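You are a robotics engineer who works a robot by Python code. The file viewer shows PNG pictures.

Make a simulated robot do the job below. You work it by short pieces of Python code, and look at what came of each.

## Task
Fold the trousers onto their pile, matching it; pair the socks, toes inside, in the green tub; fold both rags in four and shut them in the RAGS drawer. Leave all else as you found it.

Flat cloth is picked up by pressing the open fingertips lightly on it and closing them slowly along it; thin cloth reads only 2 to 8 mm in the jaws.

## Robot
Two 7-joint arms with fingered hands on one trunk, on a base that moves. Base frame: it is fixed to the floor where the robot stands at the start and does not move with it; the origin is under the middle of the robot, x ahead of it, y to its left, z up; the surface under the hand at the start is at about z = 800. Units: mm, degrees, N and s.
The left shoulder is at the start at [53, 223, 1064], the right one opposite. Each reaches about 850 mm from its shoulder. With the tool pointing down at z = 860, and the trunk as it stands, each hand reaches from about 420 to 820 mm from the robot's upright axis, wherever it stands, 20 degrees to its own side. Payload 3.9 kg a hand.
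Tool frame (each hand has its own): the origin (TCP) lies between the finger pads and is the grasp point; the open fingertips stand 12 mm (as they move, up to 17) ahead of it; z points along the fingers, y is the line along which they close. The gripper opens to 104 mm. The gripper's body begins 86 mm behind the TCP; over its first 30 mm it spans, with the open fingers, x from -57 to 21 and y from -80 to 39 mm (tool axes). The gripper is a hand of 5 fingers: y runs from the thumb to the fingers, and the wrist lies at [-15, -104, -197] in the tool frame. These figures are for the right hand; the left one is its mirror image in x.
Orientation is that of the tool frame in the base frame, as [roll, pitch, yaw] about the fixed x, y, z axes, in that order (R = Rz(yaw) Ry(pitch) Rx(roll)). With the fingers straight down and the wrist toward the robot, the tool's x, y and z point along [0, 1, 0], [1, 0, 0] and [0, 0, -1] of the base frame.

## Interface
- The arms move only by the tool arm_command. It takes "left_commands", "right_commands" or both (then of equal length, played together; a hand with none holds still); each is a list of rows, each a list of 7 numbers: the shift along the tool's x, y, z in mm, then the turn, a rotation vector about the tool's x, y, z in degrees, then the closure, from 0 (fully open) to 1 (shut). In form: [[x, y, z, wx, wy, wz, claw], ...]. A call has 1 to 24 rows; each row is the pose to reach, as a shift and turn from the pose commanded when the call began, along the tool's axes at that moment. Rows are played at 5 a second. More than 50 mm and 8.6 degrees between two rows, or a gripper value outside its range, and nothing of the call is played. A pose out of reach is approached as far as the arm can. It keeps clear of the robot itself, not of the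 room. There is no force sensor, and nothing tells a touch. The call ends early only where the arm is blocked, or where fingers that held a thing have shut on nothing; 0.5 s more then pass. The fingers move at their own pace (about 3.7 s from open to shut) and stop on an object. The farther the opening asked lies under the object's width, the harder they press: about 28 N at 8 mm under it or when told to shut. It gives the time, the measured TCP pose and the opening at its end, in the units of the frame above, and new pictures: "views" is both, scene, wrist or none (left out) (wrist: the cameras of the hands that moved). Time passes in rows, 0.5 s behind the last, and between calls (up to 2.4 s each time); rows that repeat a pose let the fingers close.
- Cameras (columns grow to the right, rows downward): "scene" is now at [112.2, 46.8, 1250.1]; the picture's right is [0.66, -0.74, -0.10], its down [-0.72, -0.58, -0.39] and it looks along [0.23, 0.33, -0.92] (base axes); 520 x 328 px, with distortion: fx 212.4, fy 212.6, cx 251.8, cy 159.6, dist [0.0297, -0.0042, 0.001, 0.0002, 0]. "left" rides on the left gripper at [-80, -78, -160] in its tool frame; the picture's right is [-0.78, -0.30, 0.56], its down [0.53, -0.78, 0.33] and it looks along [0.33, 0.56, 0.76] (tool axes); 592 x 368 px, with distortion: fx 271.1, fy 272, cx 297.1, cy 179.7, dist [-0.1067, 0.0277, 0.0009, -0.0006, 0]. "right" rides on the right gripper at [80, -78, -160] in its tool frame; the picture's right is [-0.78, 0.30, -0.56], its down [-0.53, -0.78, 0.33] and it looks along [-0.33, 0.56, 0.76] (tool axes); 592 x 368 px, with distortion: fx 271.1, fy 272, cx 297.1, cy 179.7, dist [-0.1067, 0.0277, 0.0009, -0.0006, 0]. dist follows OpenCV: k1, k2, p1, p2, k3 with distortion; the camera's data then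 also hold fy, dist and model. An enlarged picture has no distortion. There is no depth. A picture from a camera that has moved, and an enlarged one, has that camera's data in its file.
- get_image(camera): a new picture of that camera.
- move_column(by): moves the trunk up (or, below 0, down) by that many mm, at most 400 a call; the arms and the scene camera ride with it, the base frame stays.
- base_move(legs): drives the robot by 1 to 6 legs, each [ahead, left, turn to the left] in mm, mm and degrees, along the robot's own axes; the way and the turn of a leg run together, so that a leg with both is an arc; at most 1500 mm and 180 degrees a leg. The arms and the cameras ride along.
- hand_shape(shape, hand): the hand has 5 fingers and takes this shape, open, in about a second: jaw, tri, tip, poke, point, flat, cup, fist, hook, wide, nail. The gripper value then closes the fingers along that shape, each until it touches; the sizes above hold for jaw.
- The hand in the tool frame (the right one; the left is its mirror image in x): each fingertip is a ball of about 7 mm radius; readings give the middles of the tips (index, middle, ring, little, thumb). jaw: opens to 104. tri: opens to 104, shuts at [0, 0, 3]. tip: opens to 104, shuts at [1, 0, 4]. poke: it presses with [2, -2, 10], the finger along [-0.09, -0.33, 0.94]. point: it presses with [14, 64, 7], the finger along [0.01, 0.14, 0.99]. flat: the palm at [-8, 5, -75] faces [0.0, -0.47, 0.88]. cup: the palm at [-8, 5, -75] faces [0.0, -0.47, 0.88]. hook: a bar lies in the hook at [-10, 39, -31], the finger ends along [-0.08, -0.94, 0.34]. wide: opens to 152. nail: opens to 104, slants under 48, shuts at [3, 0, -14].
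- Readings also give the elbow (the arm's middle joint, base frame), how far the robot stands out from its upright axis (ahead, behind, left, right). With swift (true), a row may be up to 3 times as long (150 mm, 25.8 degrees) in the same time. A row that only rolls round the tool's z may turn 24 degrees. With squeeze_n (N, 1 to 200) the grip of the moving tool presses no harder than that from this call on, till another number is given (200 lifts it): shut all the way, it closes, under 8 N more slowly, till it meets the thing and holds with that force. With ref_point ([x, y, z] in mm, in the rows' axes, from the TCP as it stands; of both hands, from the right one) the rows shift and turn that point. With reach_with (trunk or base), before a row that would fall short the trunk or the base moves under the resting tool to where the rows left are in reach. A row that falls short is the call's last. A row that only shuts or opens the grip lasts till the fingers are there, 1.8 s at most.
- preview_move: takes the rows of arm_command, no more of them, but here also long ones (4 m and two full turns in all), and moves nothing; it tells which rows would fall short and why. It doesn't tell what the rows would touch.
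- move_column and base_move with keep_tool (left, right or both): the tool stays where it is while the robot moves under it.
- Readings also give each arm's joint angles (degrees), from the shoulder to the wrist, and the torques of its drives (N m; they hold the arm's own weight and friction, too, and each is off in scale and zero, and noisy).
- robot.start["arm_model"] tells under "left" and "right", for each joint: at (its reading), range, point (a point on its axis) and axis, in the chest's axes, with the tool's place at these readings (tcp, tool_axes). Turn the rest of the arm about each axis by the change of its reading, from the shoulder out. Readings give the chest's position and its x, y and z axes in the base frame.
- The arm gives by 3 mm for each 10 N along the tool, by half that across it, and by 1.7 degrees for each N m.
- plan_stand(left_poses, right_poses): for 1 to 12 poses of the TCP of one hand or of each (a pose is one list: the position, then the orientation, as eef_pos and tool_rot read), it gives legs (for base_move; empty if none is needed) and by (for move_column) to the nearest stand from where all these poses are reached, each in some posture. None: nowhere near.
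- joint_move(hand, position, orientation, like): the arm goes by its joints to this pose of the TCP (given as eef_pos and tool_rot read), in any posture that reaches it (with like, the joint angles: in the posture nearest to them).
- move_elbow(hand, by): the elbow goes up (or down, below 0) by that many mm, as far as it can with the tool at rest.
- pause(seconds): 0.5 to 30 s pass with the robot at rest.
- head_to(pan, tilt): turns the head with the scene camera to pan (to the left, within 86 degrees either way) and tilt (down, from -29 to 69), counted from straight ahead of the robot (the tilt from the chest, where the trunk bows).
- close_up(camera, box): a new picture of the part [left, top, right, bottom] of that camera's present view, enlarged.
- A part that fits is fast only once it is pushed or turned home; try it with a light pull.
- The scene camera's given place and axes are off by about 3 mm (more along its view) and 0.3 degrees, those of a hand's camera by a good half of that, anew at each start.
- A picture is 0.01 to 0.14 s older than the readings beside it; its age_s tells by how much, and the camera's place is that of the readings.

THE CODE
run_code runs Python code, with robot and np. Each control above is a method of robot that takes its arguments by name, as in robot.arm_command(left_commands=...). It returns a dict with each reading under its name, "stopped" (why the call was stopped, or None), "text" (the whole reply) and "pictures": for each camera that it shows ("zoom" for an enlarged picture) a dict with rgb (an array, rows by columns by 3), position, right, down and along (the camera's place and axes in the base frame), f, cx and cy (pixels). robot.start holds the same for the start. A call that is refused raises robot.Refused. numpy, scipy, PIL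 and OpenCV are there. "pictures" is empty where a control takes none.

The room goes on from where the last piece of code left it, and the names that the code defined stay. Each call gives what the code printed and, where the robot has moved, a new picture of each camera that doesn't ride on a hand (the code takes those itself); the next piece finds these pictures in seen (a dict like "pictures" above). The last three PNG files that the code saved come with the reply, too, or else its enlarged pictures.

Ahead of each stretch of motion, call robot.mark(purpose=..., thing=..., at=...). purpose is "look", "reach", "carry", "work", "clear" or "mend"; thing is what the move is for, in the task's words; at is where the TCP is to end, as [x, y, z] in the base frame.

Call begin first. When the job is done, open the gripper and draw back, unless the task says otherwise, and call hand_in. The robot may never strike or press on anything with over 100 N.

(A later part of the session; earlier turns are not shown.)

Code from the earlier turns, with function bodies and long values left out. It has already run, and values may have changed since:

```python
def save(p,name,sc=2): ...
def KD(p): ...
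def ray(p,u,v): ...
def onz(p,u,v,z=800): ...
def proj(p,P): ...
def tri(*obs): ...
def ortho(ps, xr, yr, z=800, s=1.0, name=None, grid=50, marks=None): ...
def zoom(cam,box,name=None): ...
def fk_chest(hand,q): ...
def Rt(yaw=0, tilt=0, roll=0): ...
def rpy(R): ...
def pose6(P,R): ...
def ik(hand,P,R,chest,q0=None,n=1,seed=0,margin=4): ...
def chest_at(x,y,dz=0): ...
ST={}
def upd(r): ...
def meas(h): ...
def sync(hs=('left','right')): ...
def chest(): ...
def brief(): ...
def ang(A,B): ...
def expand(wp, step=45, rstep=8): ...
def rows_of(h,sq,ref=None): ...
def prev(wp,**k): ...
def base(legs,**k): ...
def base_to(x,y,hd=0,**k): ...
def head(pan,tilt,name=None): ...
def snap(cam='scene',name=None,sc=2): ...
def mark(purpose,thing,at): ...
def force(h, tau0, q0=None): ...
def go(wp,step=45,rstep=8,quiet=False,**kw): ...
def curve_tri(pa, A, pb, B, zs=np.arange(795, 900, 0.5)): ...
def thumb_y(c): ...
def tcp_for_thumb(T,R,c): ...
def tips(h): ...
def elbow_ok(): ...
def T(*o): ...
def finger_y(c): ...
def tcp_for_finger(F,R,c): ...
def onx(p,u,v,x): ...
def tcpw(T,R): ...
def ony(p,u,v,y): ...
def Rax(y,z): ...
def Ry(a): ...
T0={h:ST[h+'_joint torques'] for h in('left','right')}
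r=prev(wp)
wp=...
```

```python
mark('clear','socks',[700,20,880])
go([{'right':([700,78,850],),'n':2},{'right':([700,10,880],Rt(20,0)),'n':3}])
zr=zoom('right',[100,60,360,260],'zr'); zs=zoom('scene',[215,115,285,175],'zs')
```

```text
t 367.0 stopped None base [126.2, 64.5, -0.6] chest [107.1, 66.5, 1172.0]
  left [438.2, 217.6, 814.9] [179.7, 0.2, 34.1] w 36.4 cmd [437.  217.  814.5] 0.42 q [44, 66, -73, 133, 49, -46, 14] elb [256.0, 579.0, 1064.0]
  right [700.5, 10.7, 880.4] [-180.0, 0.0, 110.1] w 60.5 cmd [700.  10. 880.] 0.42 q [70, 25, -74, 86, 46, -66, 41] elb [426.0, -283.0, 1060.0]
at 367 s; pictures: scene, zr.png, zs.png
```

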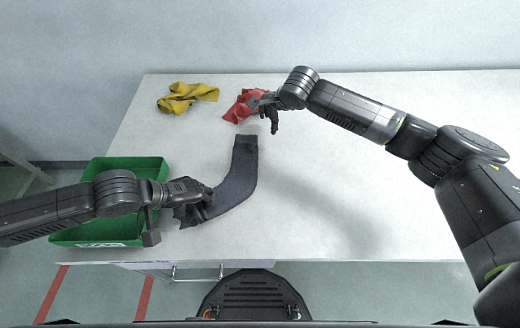

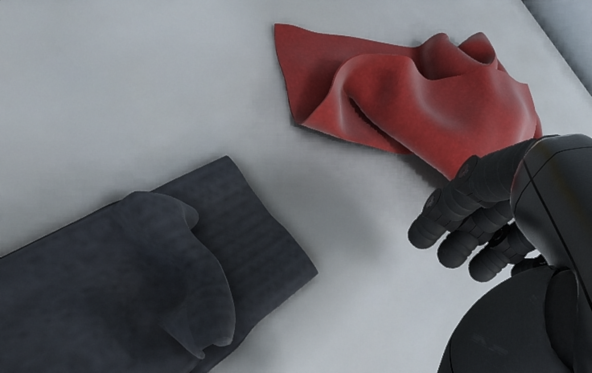

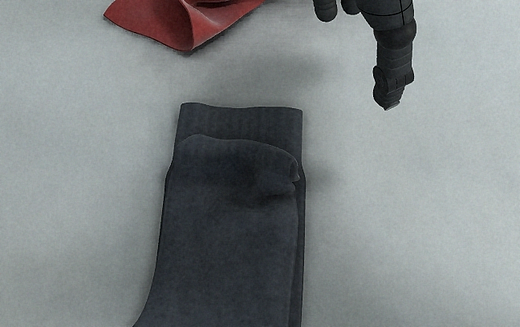

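```python
print(ST['left_fingertips'])
mark('mend','sock cuff tucked under',[635,82,814])
RR=Rt(90)
wp=[{'right':([640,78,850],RR,0.52)},{'right':([635,82,822],),'n':2}]
r=prev(wp)
if 'every row' in r['text']: go(wp,quiet=True)
T0['right']=ST['right_joint torques']
go([{'right':([635,82,813],),'n':2},{'right':(None,None,1.0)},{'right':(None,None,1.0)}],squeeze_n=8)
print(force('right',T0['right']).round(1),ST['right_fingertips'])
go([{'right':([628,82,850],),'n':3}])
zr=zoom('right',[160,110,420,340],'zr'); zs=zoom('scene',[205,110,295,200],'zs'); zl=zoom('left',[100,60,400,368],'zl')
```

```text
[[-6.5, 24.3, 4.0], [11.3, 28.6, 4.6], [27.1, 21.6, -0.5], [42.6, 24.0, -12.2], [-0.1, -25.1, 3.1]]
11 rows: every row is in reach
right fingertips at the last pose, as now bent (base frame): [[629.0, 120.0, 818.0], [646.0, 120.0, 818.0], [662.0, 121.0, 822.0], [677.0, 123.0, 834.0], [635.0, 45.0, 819.0]]
t 373.3 stopped None base [126.2, 64.5, -0.7] chest [106.3, 66.7, 1172.5]
  left [437.9, 217.5, 815.1] [179.7, 0.2, 34.0] w 36.8 cmd [437.  217.  814.5] 0.42 q [44, 66, -73, 132, 49, -46, 14] elb [256.0, 579.0, 1064.0]
  right [635.1, 83.6, 816.2] [179.8, 0.0, -179.9] w 0.0 cmd [635.  82. 813.] 1.0 q [66, 16, -73, 67, 90, -62, -50] elb [431.0, -231.0, 1033.0]
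[0.3 0.5 4.3] [[6.0, 4.0, 5.2], [-12.6, 4.3, 4.3], [-28.0, -0.3, 0.1], [-43.5, 2.4, -11.6], [0.4, -14.3, 5.0]]
t 374.4 stopped None base [126.2, 64.5, -0.6] chest [106.9, 66.6, 1172.2]
  left [438.1, 217.6, 815.0] [179.7, 0.2, 34.0] w 36.8 cmd [437.  217.  814.5] 0.42 q [44, 66, -73, 132, 49, -46, 14] elb [256.0, 579.0, 1064.0]
  right [628.7, 82.3, 850.1] [180.0, -0.1, -179.9] w 0.0 cmd [628.  82. 850.] 1.0 q [69, 18, -73, 72, 92, -64, -46] elb [436.0, -244.0, 1049.0]
at 375 s; pictures: scene, zr.png, zs.png, zl.png
```

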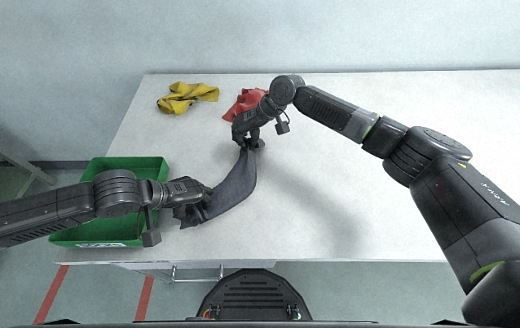

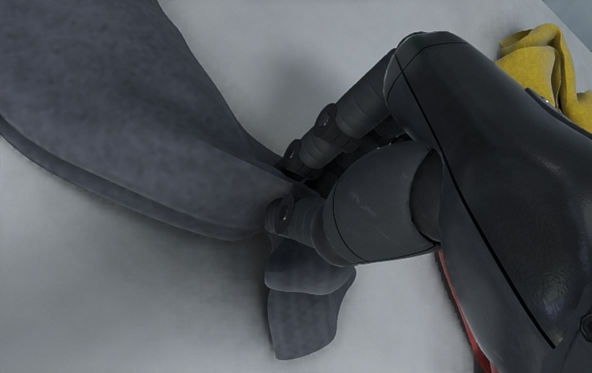

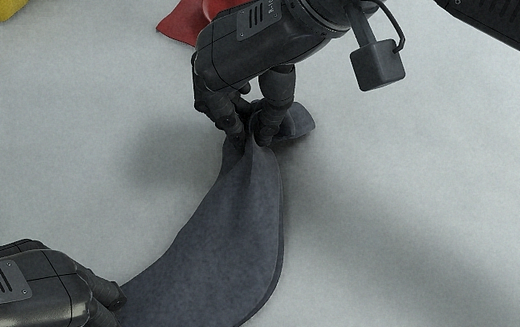

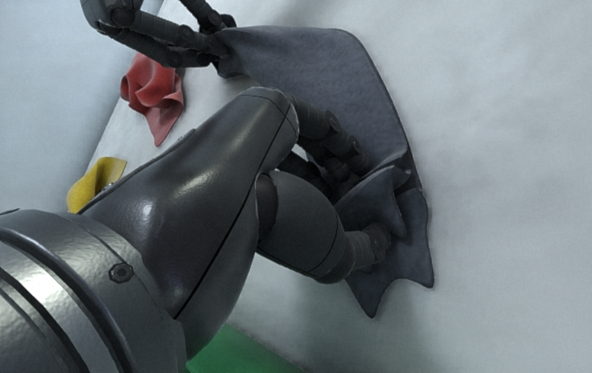

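```python
go([{'right':([636,80,815.5],),'n':3},{'right':([636,80,815],None,0.4),'n':1},{'right':([636,80,850],None,0.4),'n':2},{'right':([660,-20,890],Rt(60,0),0.4)}])
zr=zoom('right',[100,60,440,340],'zr'); zs=zoom('scene',[205,110,295,200],'zs')
```

```text
t 378.0 stopped None base [126.2, 64.5, -0.6] chest [106.9, 66.1, 1172.1]
  left [438.2, 217.4, 814.9] [179.8, 0.2, 34.1] w 36.8 cmd [437.  217.  814.5] 0.42 q [44, 66, -73, 132, 49, -46, 14] elb [256.0, 579.0, 1064.0]
  right [660.3, -19.9, 890.0] [-179.9, -0.1, 149.8] w 61.6 cmd [660. -20. 890.] 0.4 q [70, 34, -71, 87, 80, -58, -14] elb [404.0, -330.0, 1071.0]
at 378 s; pictures: scene, zr.png, zs.png
```

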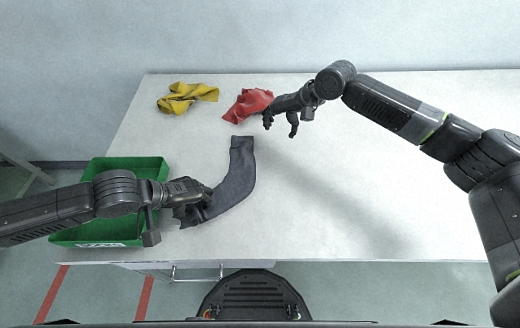

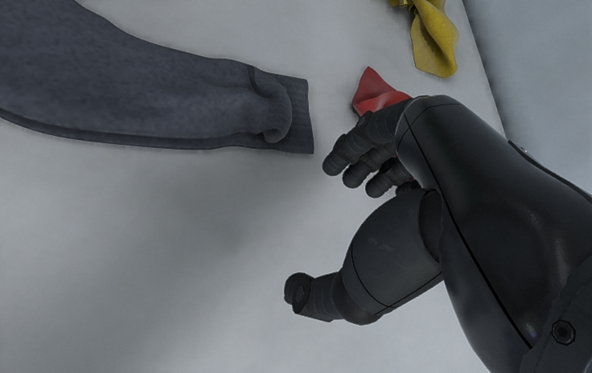

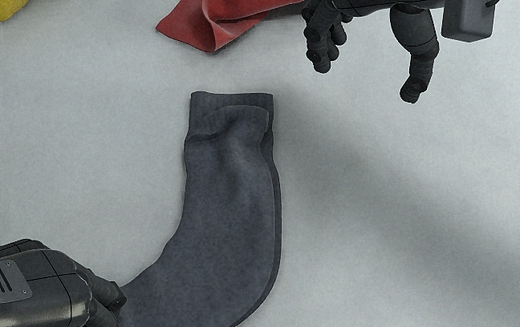

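```python
zr=zoom('right',[215,85,300,155],'zr'); zs=zoom('scene',[220,125,270,165],'zs'); S=snap('scene'); z5=zoom('scene',[165,120,275,240]); ortho([z5],(350,800),(-20,330),z=808,s=2,name='o',grid=25);
```

```text
at 378 s; pictures: zr.png, zs.png, o.png
```

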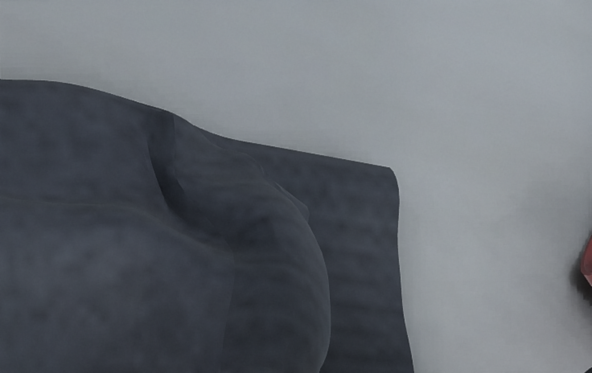

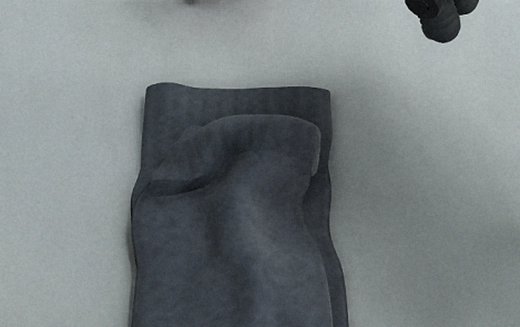

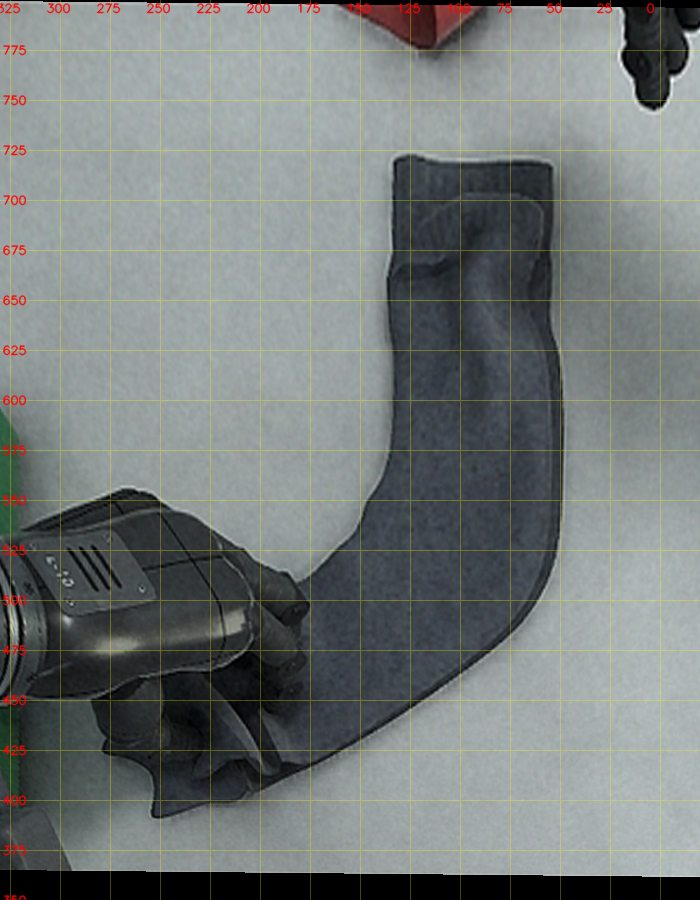

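```python
mark('reach','socks, both toes',[433,230,812])
go([{'left':([437,217,815],None,0.3),'right':([600,-170,950],Rt(20,0),0.4),'n':5},{'left':([432,230,832],None,0.4),'n':2}])
zl=zoom('left',[200,110,440,368],'zl'); z5=zoom('scene',[165,120,275,240]); ortho([z5],(350,800),(-20,330),z=808,s=2,name='o',grid=25); L=snap('left'); ortho(L,(350,620),(50,330),z=808,s=3,name='o2',grid=25);
```

```text
t 380.5 stopped None base [126.2, 64.5, -0.6] chest [106.2, 65.5, 1172.5]
  left [433.1, 230.5, 831.8] [179.9, 0.2, 34.0] w 63.0 cmd [432. 230. 832.] 0.4 q [46, 70, -72, 135, 53, -45, 12] elb [245.0, 589.0, 1082.0]
  right [600.4, -169.3, 949.4] [-179.9, -0.3, 110.0] w 61.6 cmd [ 600. -170.  950.] 0.4 q [70, 62, -67, 116, 62, -65, 34] elb [302.0, -440.0, 1113.0]
at 380 s; pictures: scene, zl.png, o.png, o2.png
```

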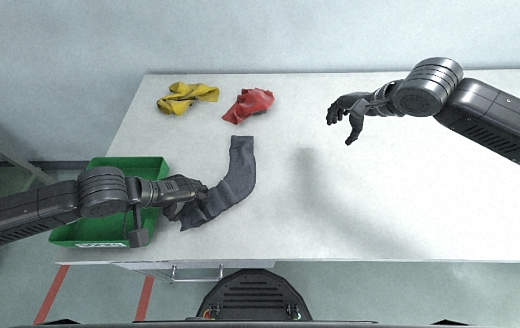

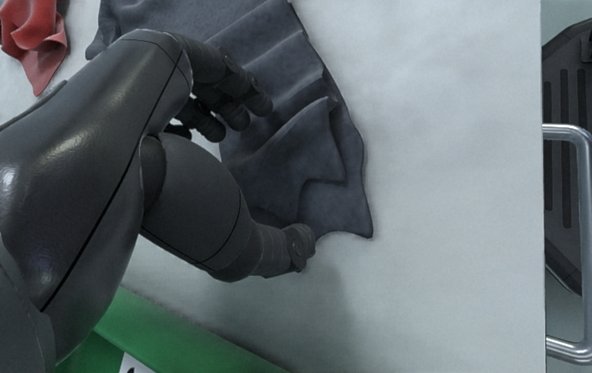

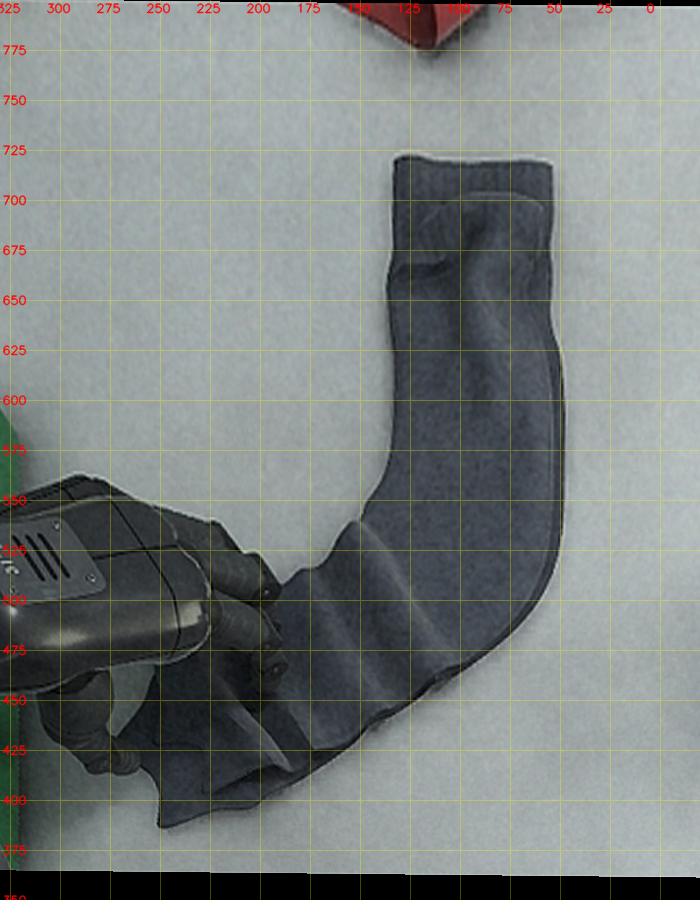

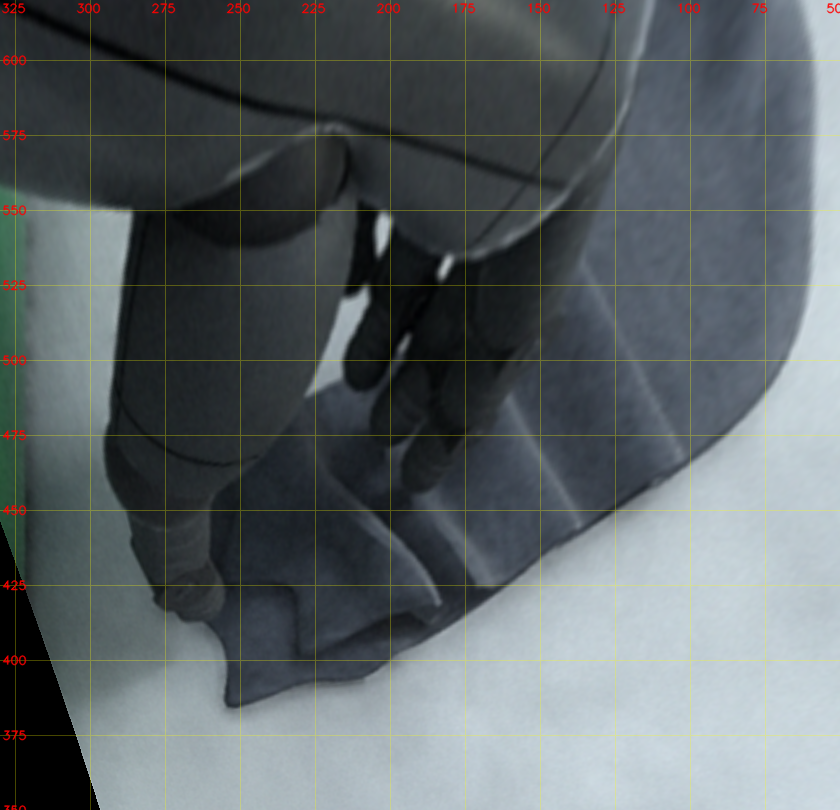

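```python
T0['left']=ST['left_joint torques']
go([{'left':([429,228,811.5],None,0.4),'n':3}],quiet=True)
print(force('left',T0['left']).round(1),tips('left'))
go([{'left':([441,210,811.5],None,1.0),'n':10},{'left':(None,None,1.0)}],squeeze_n=10)
print(ST['left_fingertips'])
mark('work','socks, fold the toes in',[548,105,835])
go([{'left':([432,222,850],Rt(-56,-5)),'n':3}])
zl=zoom('left',[200,110,440,368],'zl'); zs=zoom('scene',[150,150,270,240],'zs'); zr=snap('right','r')
```

```text
[2.7 0.4 5.3] [[447.4 193.3 810.4]
 [462.2 201.9 810.7]
 [475.2 210.8 813.4]
 [489.  218.7 826.5]
 [409.8 260.2 811.2]]
t 384.0 stopped None base [126.2, 64.5, -0.6] chest [105.8, 64.8, 1172.4]
  left [443.2, 208.9, 815.0] [179.4, 0.1, 34.0] w 0.0 cmd [441.  210.  811.5] 1.0 q [46, 65, -74, 132, 48, -46, 15] elb [264.0, 575.0, 1061.0]
  right [600.1, -169.8, 949.3] [-179.9, -0.3, 110.0] w 61.6 cmd [ 600. -170.  950.] 0.4 q [70, 62, -67, 116, 62, -65, 34] elb [302.0, -440.0, 1113.0]
[[-6.0, 6.7, 5.8], [11.7, 4.8, 5.1], [26.7, -0.2, 0.2], [43.1, 1.3, -12.1], [-0.6, -12.5, 5.3]]
t 385.5 stopped None base [126.2, 64.5, -0.6] chest [106.4, 65.3, 1172.4]
  left [432.7, 223.3, 849.9] [-175.2, 0.1, 34.1] w 0.0 cmd [432. 222. 850.] 1.0 q [52, 66, -72, 136, 57, -56, 15] elb [269.0, 579.0, 1078.0]
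  right [600.6, -169.4, 949.4] [-179.9, -0.3, 110.0] w 61.6 cmd [ 600. -170.  950.] 0.4 q [70, 62, -67, 116, 62, -65, 34] elb [302.0, -440.0, 1113.0]
at 386 s; pictures: scene, zl.png, zs.png, r.png
```

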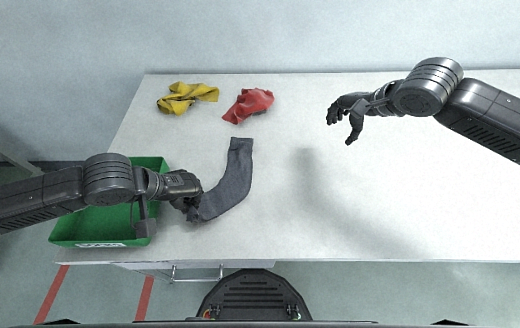

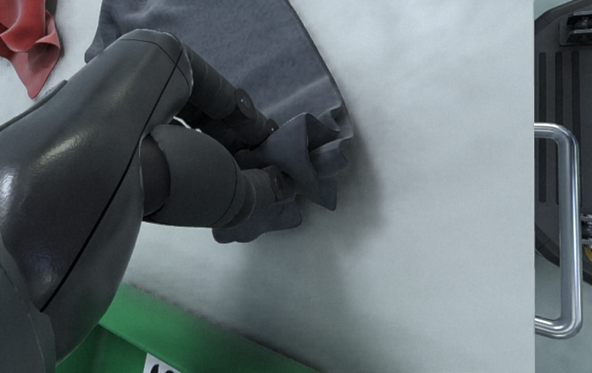

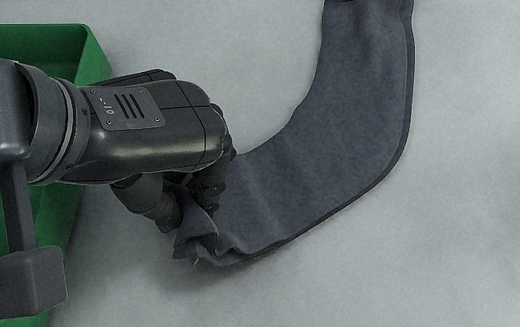

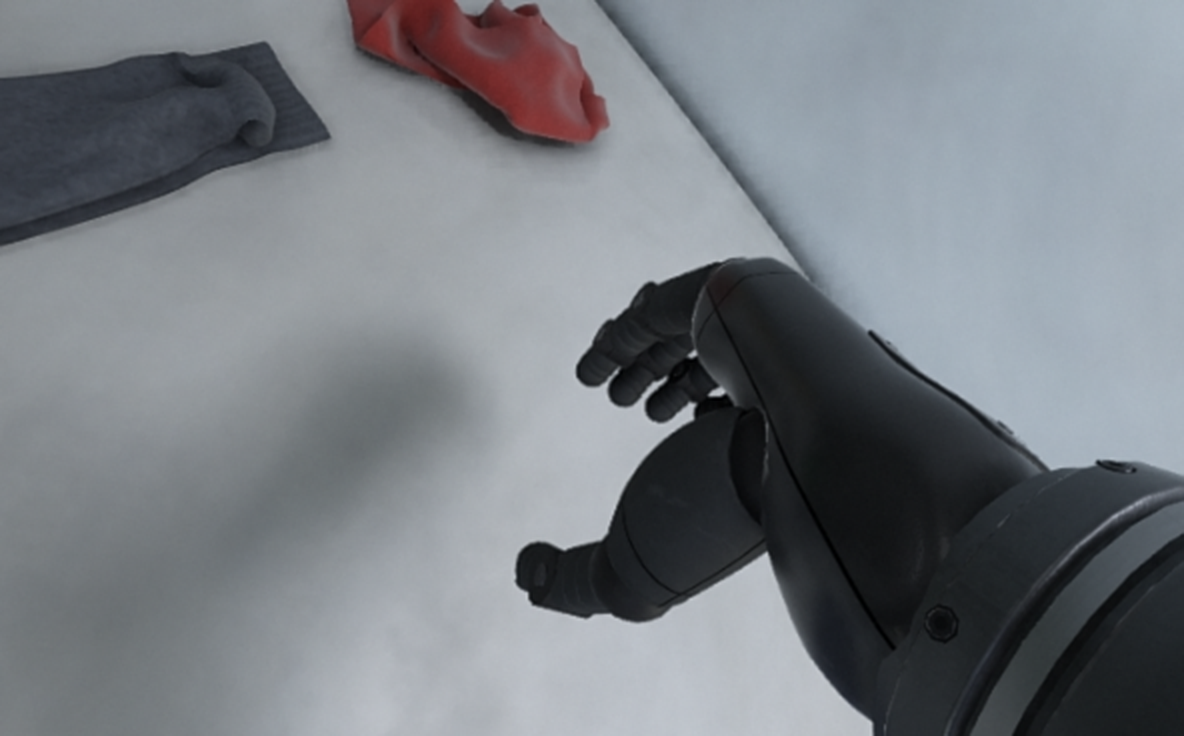

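```python
wp=[{'left':([450,198,878],Rt(-50,-12)),'step':20},{'left':([485,165,882],Rt(-42,-22)),'step':20},{'left':([522,136,848],Rt(-34,-35)),'step':20}]
r=prev(wp)
if 'every row' in r['text']: go(wp)
zl=zoom('left',[200,110,480,368],'zl'); zs=zoom('scene',[170,125,290,240],'zs'); zr=snap('right','r')
```

```text
9 rows: every row is in reach
left fingertips at the last pose, as now bent (base frame): [[521.0, 130.0, 840.0], [531.0, 146.0, 840.0], [538.0, 159.0, 848.0], [553.0, 168.0, 857.0], [514.0, 143.0, 849.0]]
t 388.2 stopped None base [126.2, 64.5, -0.6] chest [107.1, 64.5, 1172.4]
  left [523.0, 136.2, 847.5] [-144.8, -0.2, 56.2] w 0.0 cmd [522. 136. 848.] 1.0 q [67, 26, -76, 98, 67, -94, 35] elb [427.0, 408.0, 1047.0]
  right [600.7, -169.8, 949.1] [-179.9, -0.4, 110.0] w 61.6 cmd [ 600. -170.  950.] 0.4 q [70, 62, -67, 116, 62, -65, 34] elb [301.0, -440.0, 1113.0]
at 388 s; pictures: scene, zl.png, zs.png, r.png
```

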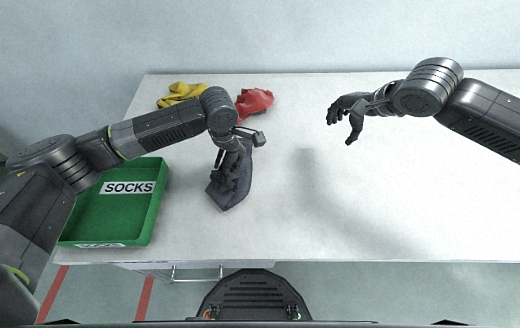

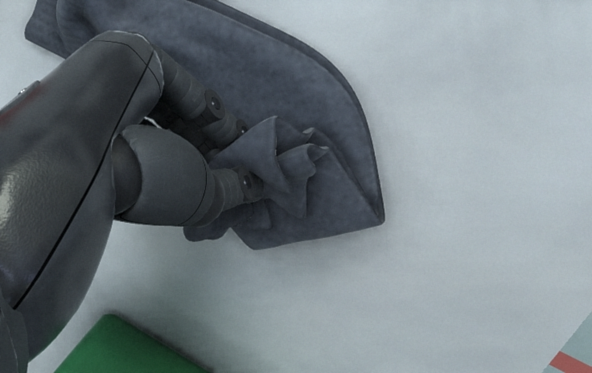

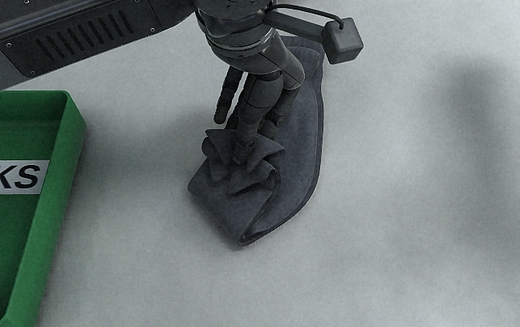

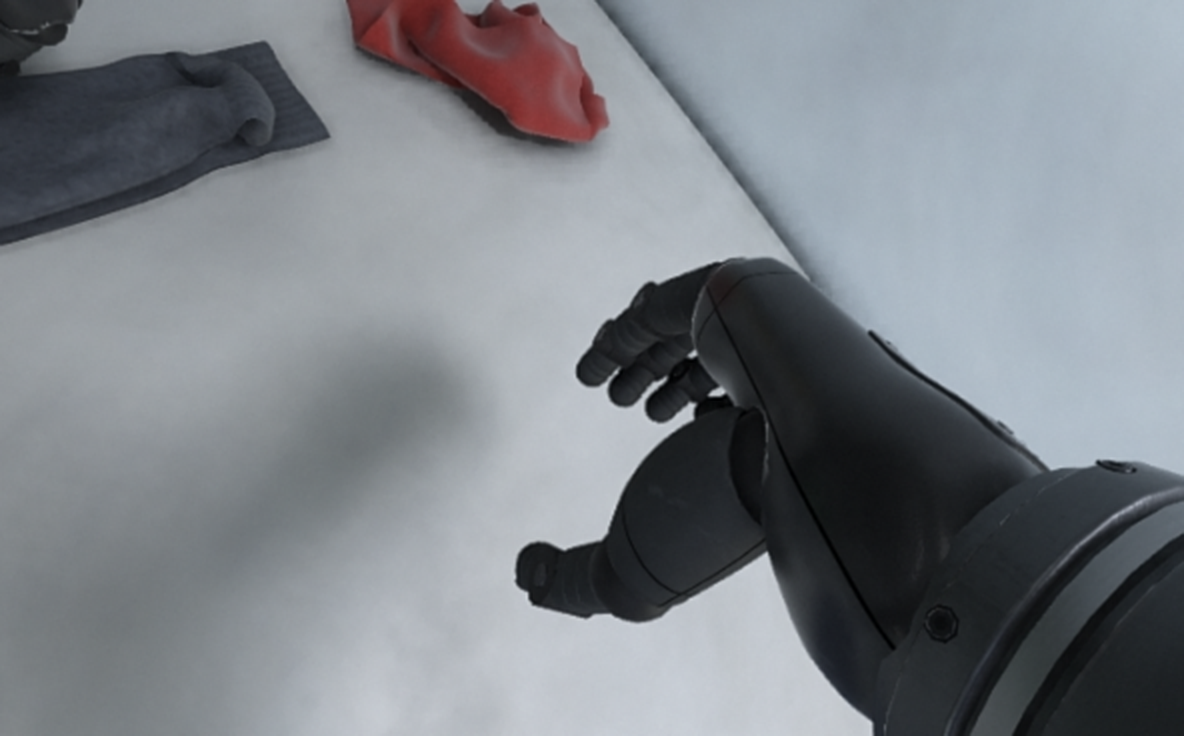

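```python
R1=Rt(-33,-10);R2=Rt(-32,15)
wp=[{'left':(tcp_for_thumb([514,141,840],R1,0.55),R1,0.55),'n':4},{'left':(tcp_for_thumb([535,128,832],R2,0.55),R2,0.55),'n':4},{'left':(tcp_for_thumb([562,111,832],R2,0.55),),'n':3},{'left':(tcp_for_thumb([565,110,865],R2,0.55),),'n':2},{'left':(tcp_for_thumb([470,185,880],R2,0.45),R2,0.45)}]
r=prev(wp)
if 'every row' in r['text']: go(wp)
L=snap('left','l'); zs=zoom('scene',[170,125,290,240],'zs'); ortho([zs],(380,760),(0,280),z=815,s=2.5,name='o',grid=25);
```

```text
16 rows: every row is in reach
left fingertips at the last pose, as now bent (base frame): [[503.0, 158.0, 889.0], [513.0, 174.0, 889.0], [515.0, 190.0, 892.0], [521.0, 205.0, 904.0], [494.0, 173.0, 885.0]]
t 391.8 stopped None base [126.2, 64.5, -0.7] chest [106.1, 65.4, 1172.2]
  left [499.7, 167.6, 891.8] [164.9, 0.1, 58.0] w 55.6 cmd [499.3 166.7 892.4] 0.45 q [48, 57, -71, 139, 20, -59, 55] elb [294.0, 552.0, 1042.0]
  right [600.6, -169.6, 949.6] [-179.9, -0.3, 110.0] w 61.6 cmd [ 600. -170.  950.] 0.4 q [70, 62, -67, 116, 62, -65, 34] elb [302.0, -440.0, 1113.0]
at 392 s; pictures: scene, l.png, zs.png, o.png
```

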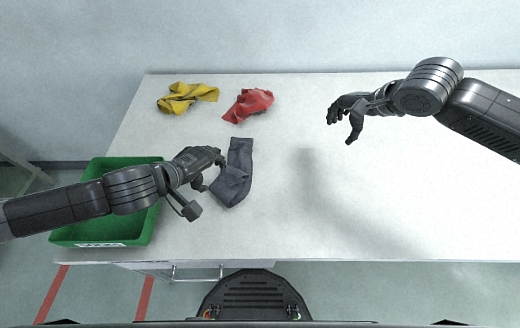

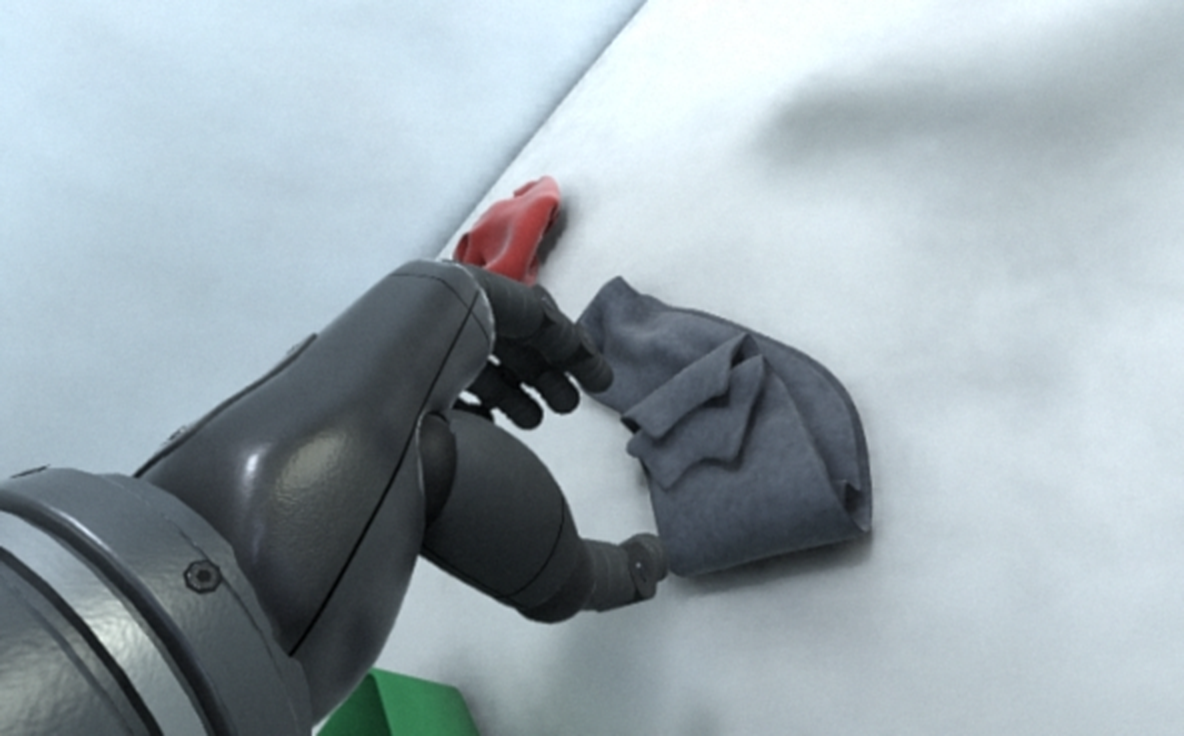

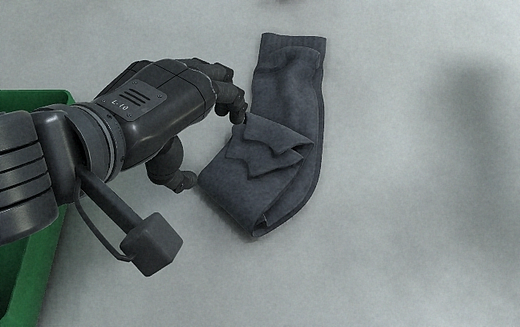

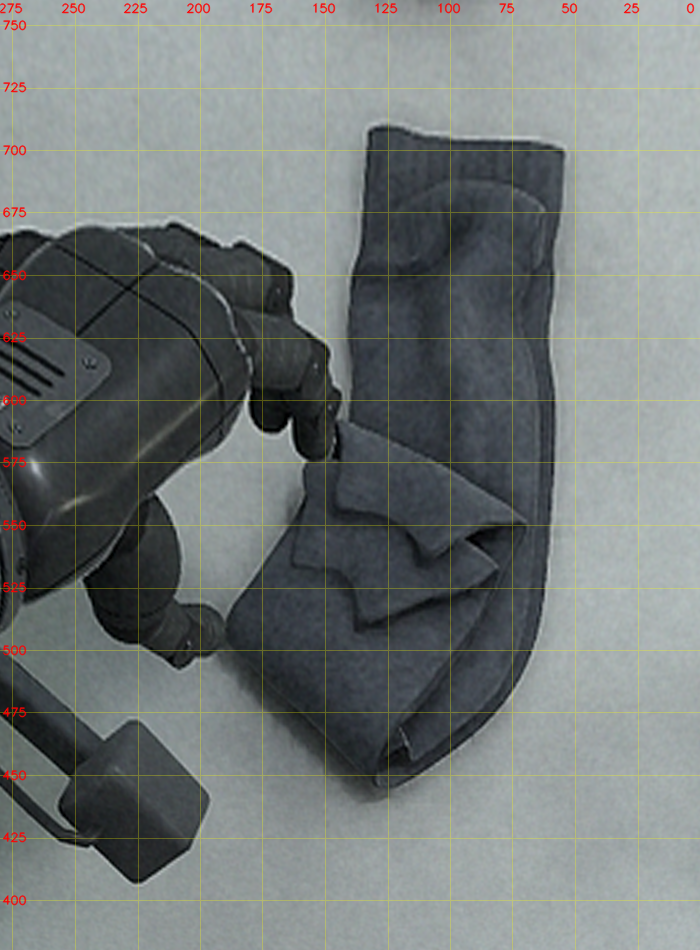

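```python
R1=Rt(-45,25); c=0.38
mark('reach','socks, the fold',tcp_for_thumb([476,152,808],R1,c))
wp=[{'left':(tcp_for_thumb([452,176,835],R1,c),R1,c)},{'left':(tcp_for_thumb([457,171,811],R1,c),),'n':2}]
r=prev(wp)
if 'every row' in r['text']: go(wp)
T0['left']=ST['left_joint torques']; print(tips('left'))
zl=zoom('left',[220,130,480,368],'zl')
```

```text
5 rows: every row is in reach
left fingertips at the last pose, as now bent (base frame): [[502.0, 119.0, 842.0], [514.0, 131.0, 842.0], [526.0, 144.0, 846.0], [534.0, 157.0, 857.0], [461.0, 169.0, 813.0]]
t 393.3 stopped None base [126.2, 64.5, -0.6] chest [106.4, 65.2, 1172.2]
  left [482.1, 146.7, 829.6] [155.1, 0.0, 45.1] w 61.9 cmd [481.9 146.1 830.7] 0.38 q [33, 59, -72, 131, 1, -32, 54] elb [251.0, 559.0, 1017.0]
  right [600.8, -169.7, 949.3] [-179.9, -0.3, 110.0] w 61.6 cmd [ 600. -170.  950.] 0.4 q [70, 62, -67, 116, 62, -65, 34] elb [302.0, -439.0, 1113.0]
[[503.9 116.5 842.7]
 [516.  128.3 842.4]
 [526.9 140.6 846.3]
 [535.2 154.3 857.3]
 [457.9 170.6 810.5]]
at 393 s; pictures: scene, zl.png
```

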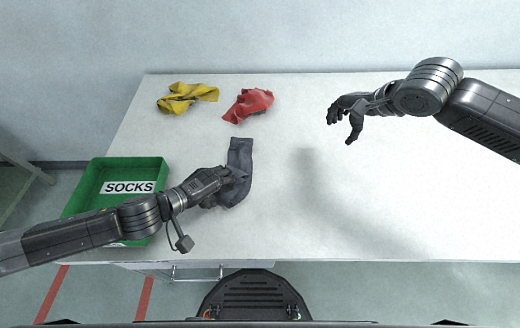

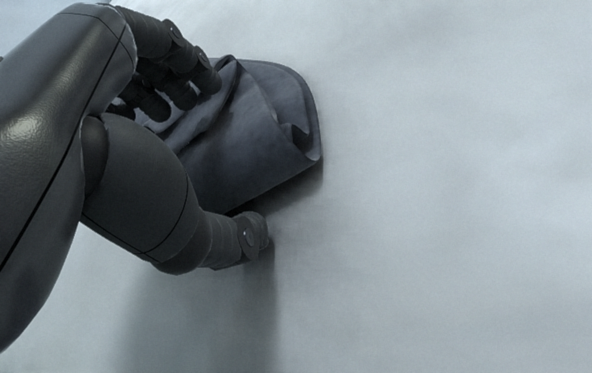

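```python
R1=Rt(-38,38)
wp=[{'left':(tcp_for_thumb([466,162,808.5],R1,0.55),R1,0.55),'n':3},{'left':(tcp_for_thumb([486,146,808.5],R1,0.6),R1,0.6),'n':3}]
r=prev(wp)
if 'every row' in r['text']: go(wp)
print(force('left',T0['left']).round(1),tips('left'))
zl=zoom('left',[220,130,480,368],'zl')
```

```text
6 rows: every row is in reach
left fingertips at the last pose, as now bent (base frame): [[526.0, 109.0, 849.0], [536.0, 122.0, 849.0], [545.0, 137.0, 852.0], [550.0, 153.0, 863.0], [480.0, 152.0, 801.0]]
t 395.0 stopped None base [126.2, 64.5, -0.6] chest [106.0, 65.1, 1172.4]
  left [503.3, 134.0, 828.7] [142.0, 0.0, 51.8] w 40.9 cmd [502.4 133.2 828.6] 0.6 q [14, 52, -57, 126, -29, -26, 69] elb [205.0, 534.0, 961.0]
  right [600.6, -169.7, 949.3] [-179.9, -0.3, 110.0] w 61.6 cmd [ 600. -170.  950.] 0.4 q [70, 62, -67, 116, 62, -65, 34] elb [302.0, -439.0, 1113.0]
[1.6 1.7 1.4] [[518.7 114.6 841.9]
 [529.7 127.  843.1]
 [538.3 142.  846.2]
 [542.1 157.1 856.1]
 [488.  146.3 809.3]]
at 395 s; pictures: scene, zl.png
```

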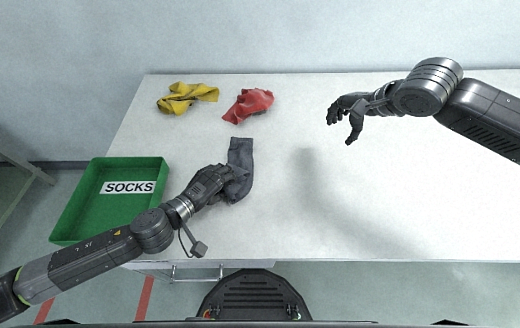

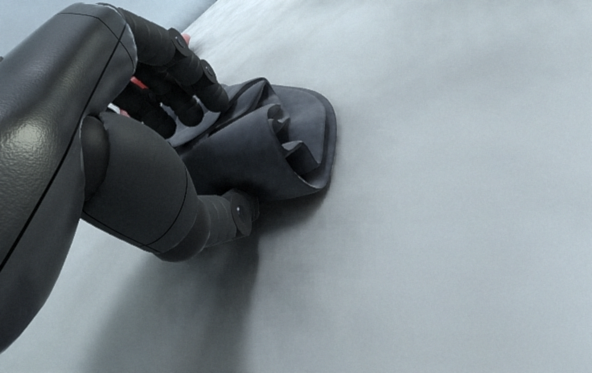

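```python
R1=Rt(-38,30)
go([{'left':(tcp_for_thumb([496,140,811],R1,0.95),R1,1.0),'n':7},{'left':(None,None,1.0)}],squeeze_n=10)
print(ST['left_fingertips'])
zl=zoom('left',[220,130,480,368],'zl')
mark('work','socks, roll over onto the cuffs',[650,96,850])
go([{'left':([510,132,860],Rt(-32,20)),'step':20}])
zl2=zoom('left',[220,130,480,368],'zl2'); zs=zoom('scene',[180,125,290,230],'zs')
```

```text
t 397.2 stopped None base [126.3, 64.5, -0.7] chest [106.0, 64.9, 1172.5]
  left [503.3, 135.3, 820.2] [149.7, 0.2, 51.9] w 0.0 cmd [502.1 135.3 818.9] 1.0 q [24, 53, -65, 127, -14, -34, 62] elb [237.0, 537.0, 977.0]
  right [600.6, -169.9, 949.3] [-179.9, -0.3, 110.0] w 61.6 cmd [ 600. -170.  950.] 0.4 q [70, 62, -67, 116, 62, -65, 34] elb [302.0, -439.0, 1113.0]
[[-6.4, 9.0, 6.2], [11.4, 6.4, 6.1], [28.2, 1.0, -0.1], [42.5, 2.4, -12.6], [-1.0, -13.5, 3.5]]
t 398.9 stopped None base [126.2, 64.5, -0.6] chest [106.5, 64.9, 1172.4]
  left [511.4, 132.9, 859.2] [160.2, 0.0, 58.1] w 0.0 cmd [510. 132. 860.] 1.0 q [38, 49, -68, 134, 7, -57, 55] elb [289.0, 522.0, 989.0]
  right [601.0, -169.8, 949.2] [-179.9, -0.3, 110.0] w 61.6 cmd [ 600. -170.  950.] 0.4 q [70, 62, -67, 116, 62, -65, 34] elb [302.0, -439.0, 1113.0]
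at 399 s; pictures: scene, zl.png, zl2.png, zs.png
```

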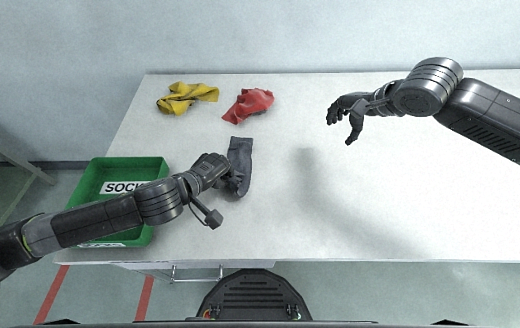

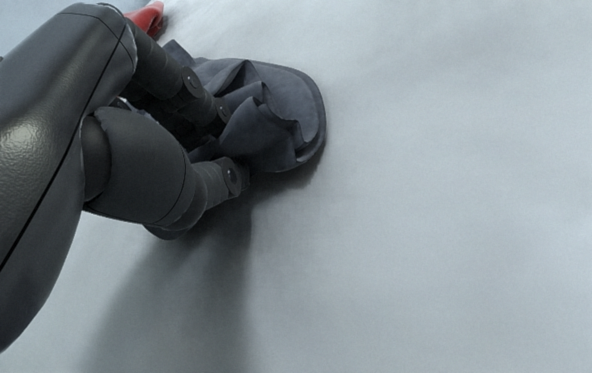

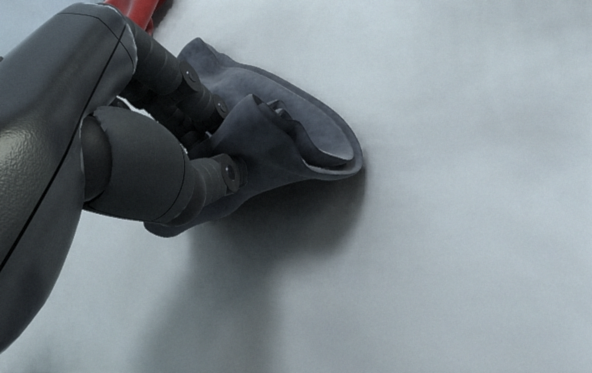

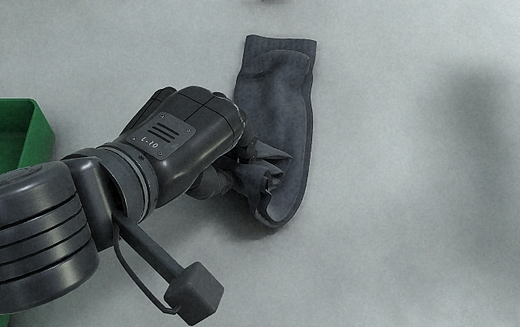

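```python
wp=[{'left':([548,116,890],Rt(-22,2)),'step':20},{'left':([600,102,888],Rt(-10,-16)),'step':20},{'left':([645,96,855],Rt(0,-30)),'step':20}]
r=prev(wp)
if 'every row' in r['text']: go(wp)
zl=zoom('left',[200,130,480,368],'zl'); zs=zoom('scene',[195,110,295,210],'zs'); Rr=snap('right','r')
```

```text
9 rows: every row is in reach
left fingertips at the last pose, as now bent (base frame): [[650.0, 92.0, 846.0], [649.0, 108.0, 847.0], [647.0, 125.0, 854.0], [654.0, 140.0, 864.0], [635.0, 97.0, 857.0]]
t 401.8 stopped None base [126.2, 64.5, -0.6] chest [107.4, 64.1, 1172.9]
  left [646.6, 96.2, 854.5] [-149.7, 0.1, 90.0] w 0.0 cmd [645.  96. 855.] 1.0 q [66, 10, -61, 68, 52, -96, 48] elb [444.0, 327.0, 1036.0]
  right [601.1, -170.1, 949.1] [-179.9, -0.4, 110.0] w 61.6 cmd [ 600. -170.  950.] 0.4 q [70, 62, -67, 116, 62, -65, 34] elb [301.0, -440.0, 1113.0]
at 402 s; pictures: scene, zl.png, zs.png, r.png
```

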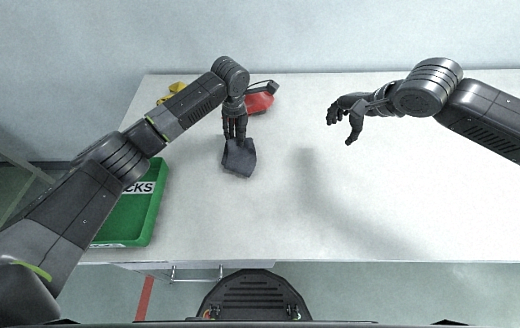

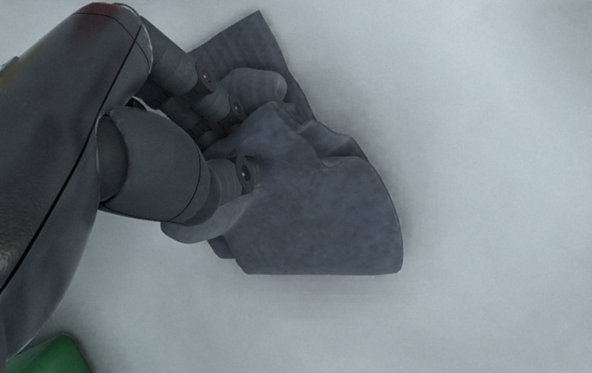

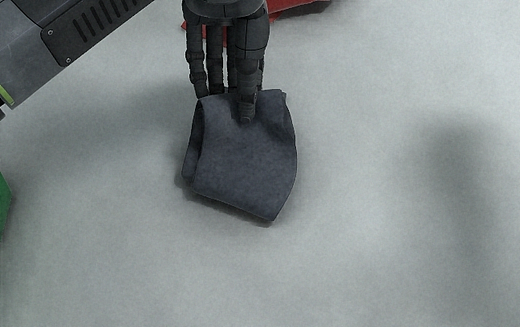

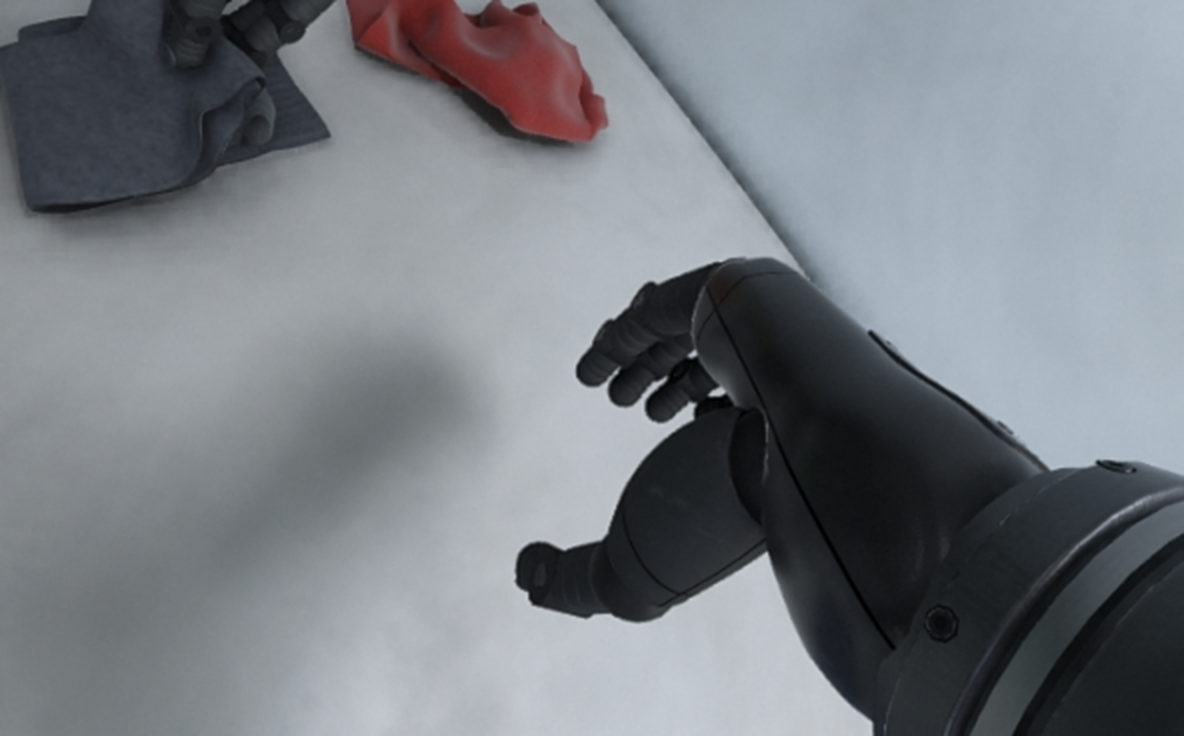

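```python
mark('clear','socks',[620,110,900])
wp=[{'left':([660,95,846],Rt(2,-28)),'n':2},{'left':([680,95,848],Rt(2,-15),0.55),'n':3},{'left':([685,97,890],Rt(0,-5),0.45),'n':2},{'left':([610,170,930],Rt(-40,0),0.2)}]
r=prev(wp)
if 'every row' in r['text']: go(wp)
L=snap('left','l'); zs=zoom('scene',[200,115,280,195],'zs'); ortho([zs],(500,760),(0,220),z=820,s=3,name='o',grid=25);
```

```text
13 rows: every row is in reach
left fingertips at the last pose, as now bent (base frame): [[613.0, 162.0, 925.0], [623.0, 175.0, 925.0], [630.0, 192.0, 930.0], [640.0, 202.0, 942.0], [602.0, 178.0, 926.0]]
t 405.7 stopped None base [126.2, 64.5, -0.6] chest [107.3, 64.8, 1172.4]
  left [611.5, 170.9, 930.2] [-179.9, 0.0, 50.1] w 82.2 cmd [610. 170. 930.] 0.2 q [63, 42, -60, 110, 60, -70, 20] elb [376.0, 494.0, 1055.0]
  right [601.6, -169.9, 948.8] [-179.9, -0.4, 110.0] w 61.6 cmd [ 600. -170.  950.] 0.4 q [70, 62, -67, 116, 62, -65, 34] elb [302.0, -439.0, 1113.0]
at 406 s; pictures: scene, l.png, zs.png, o.png
```

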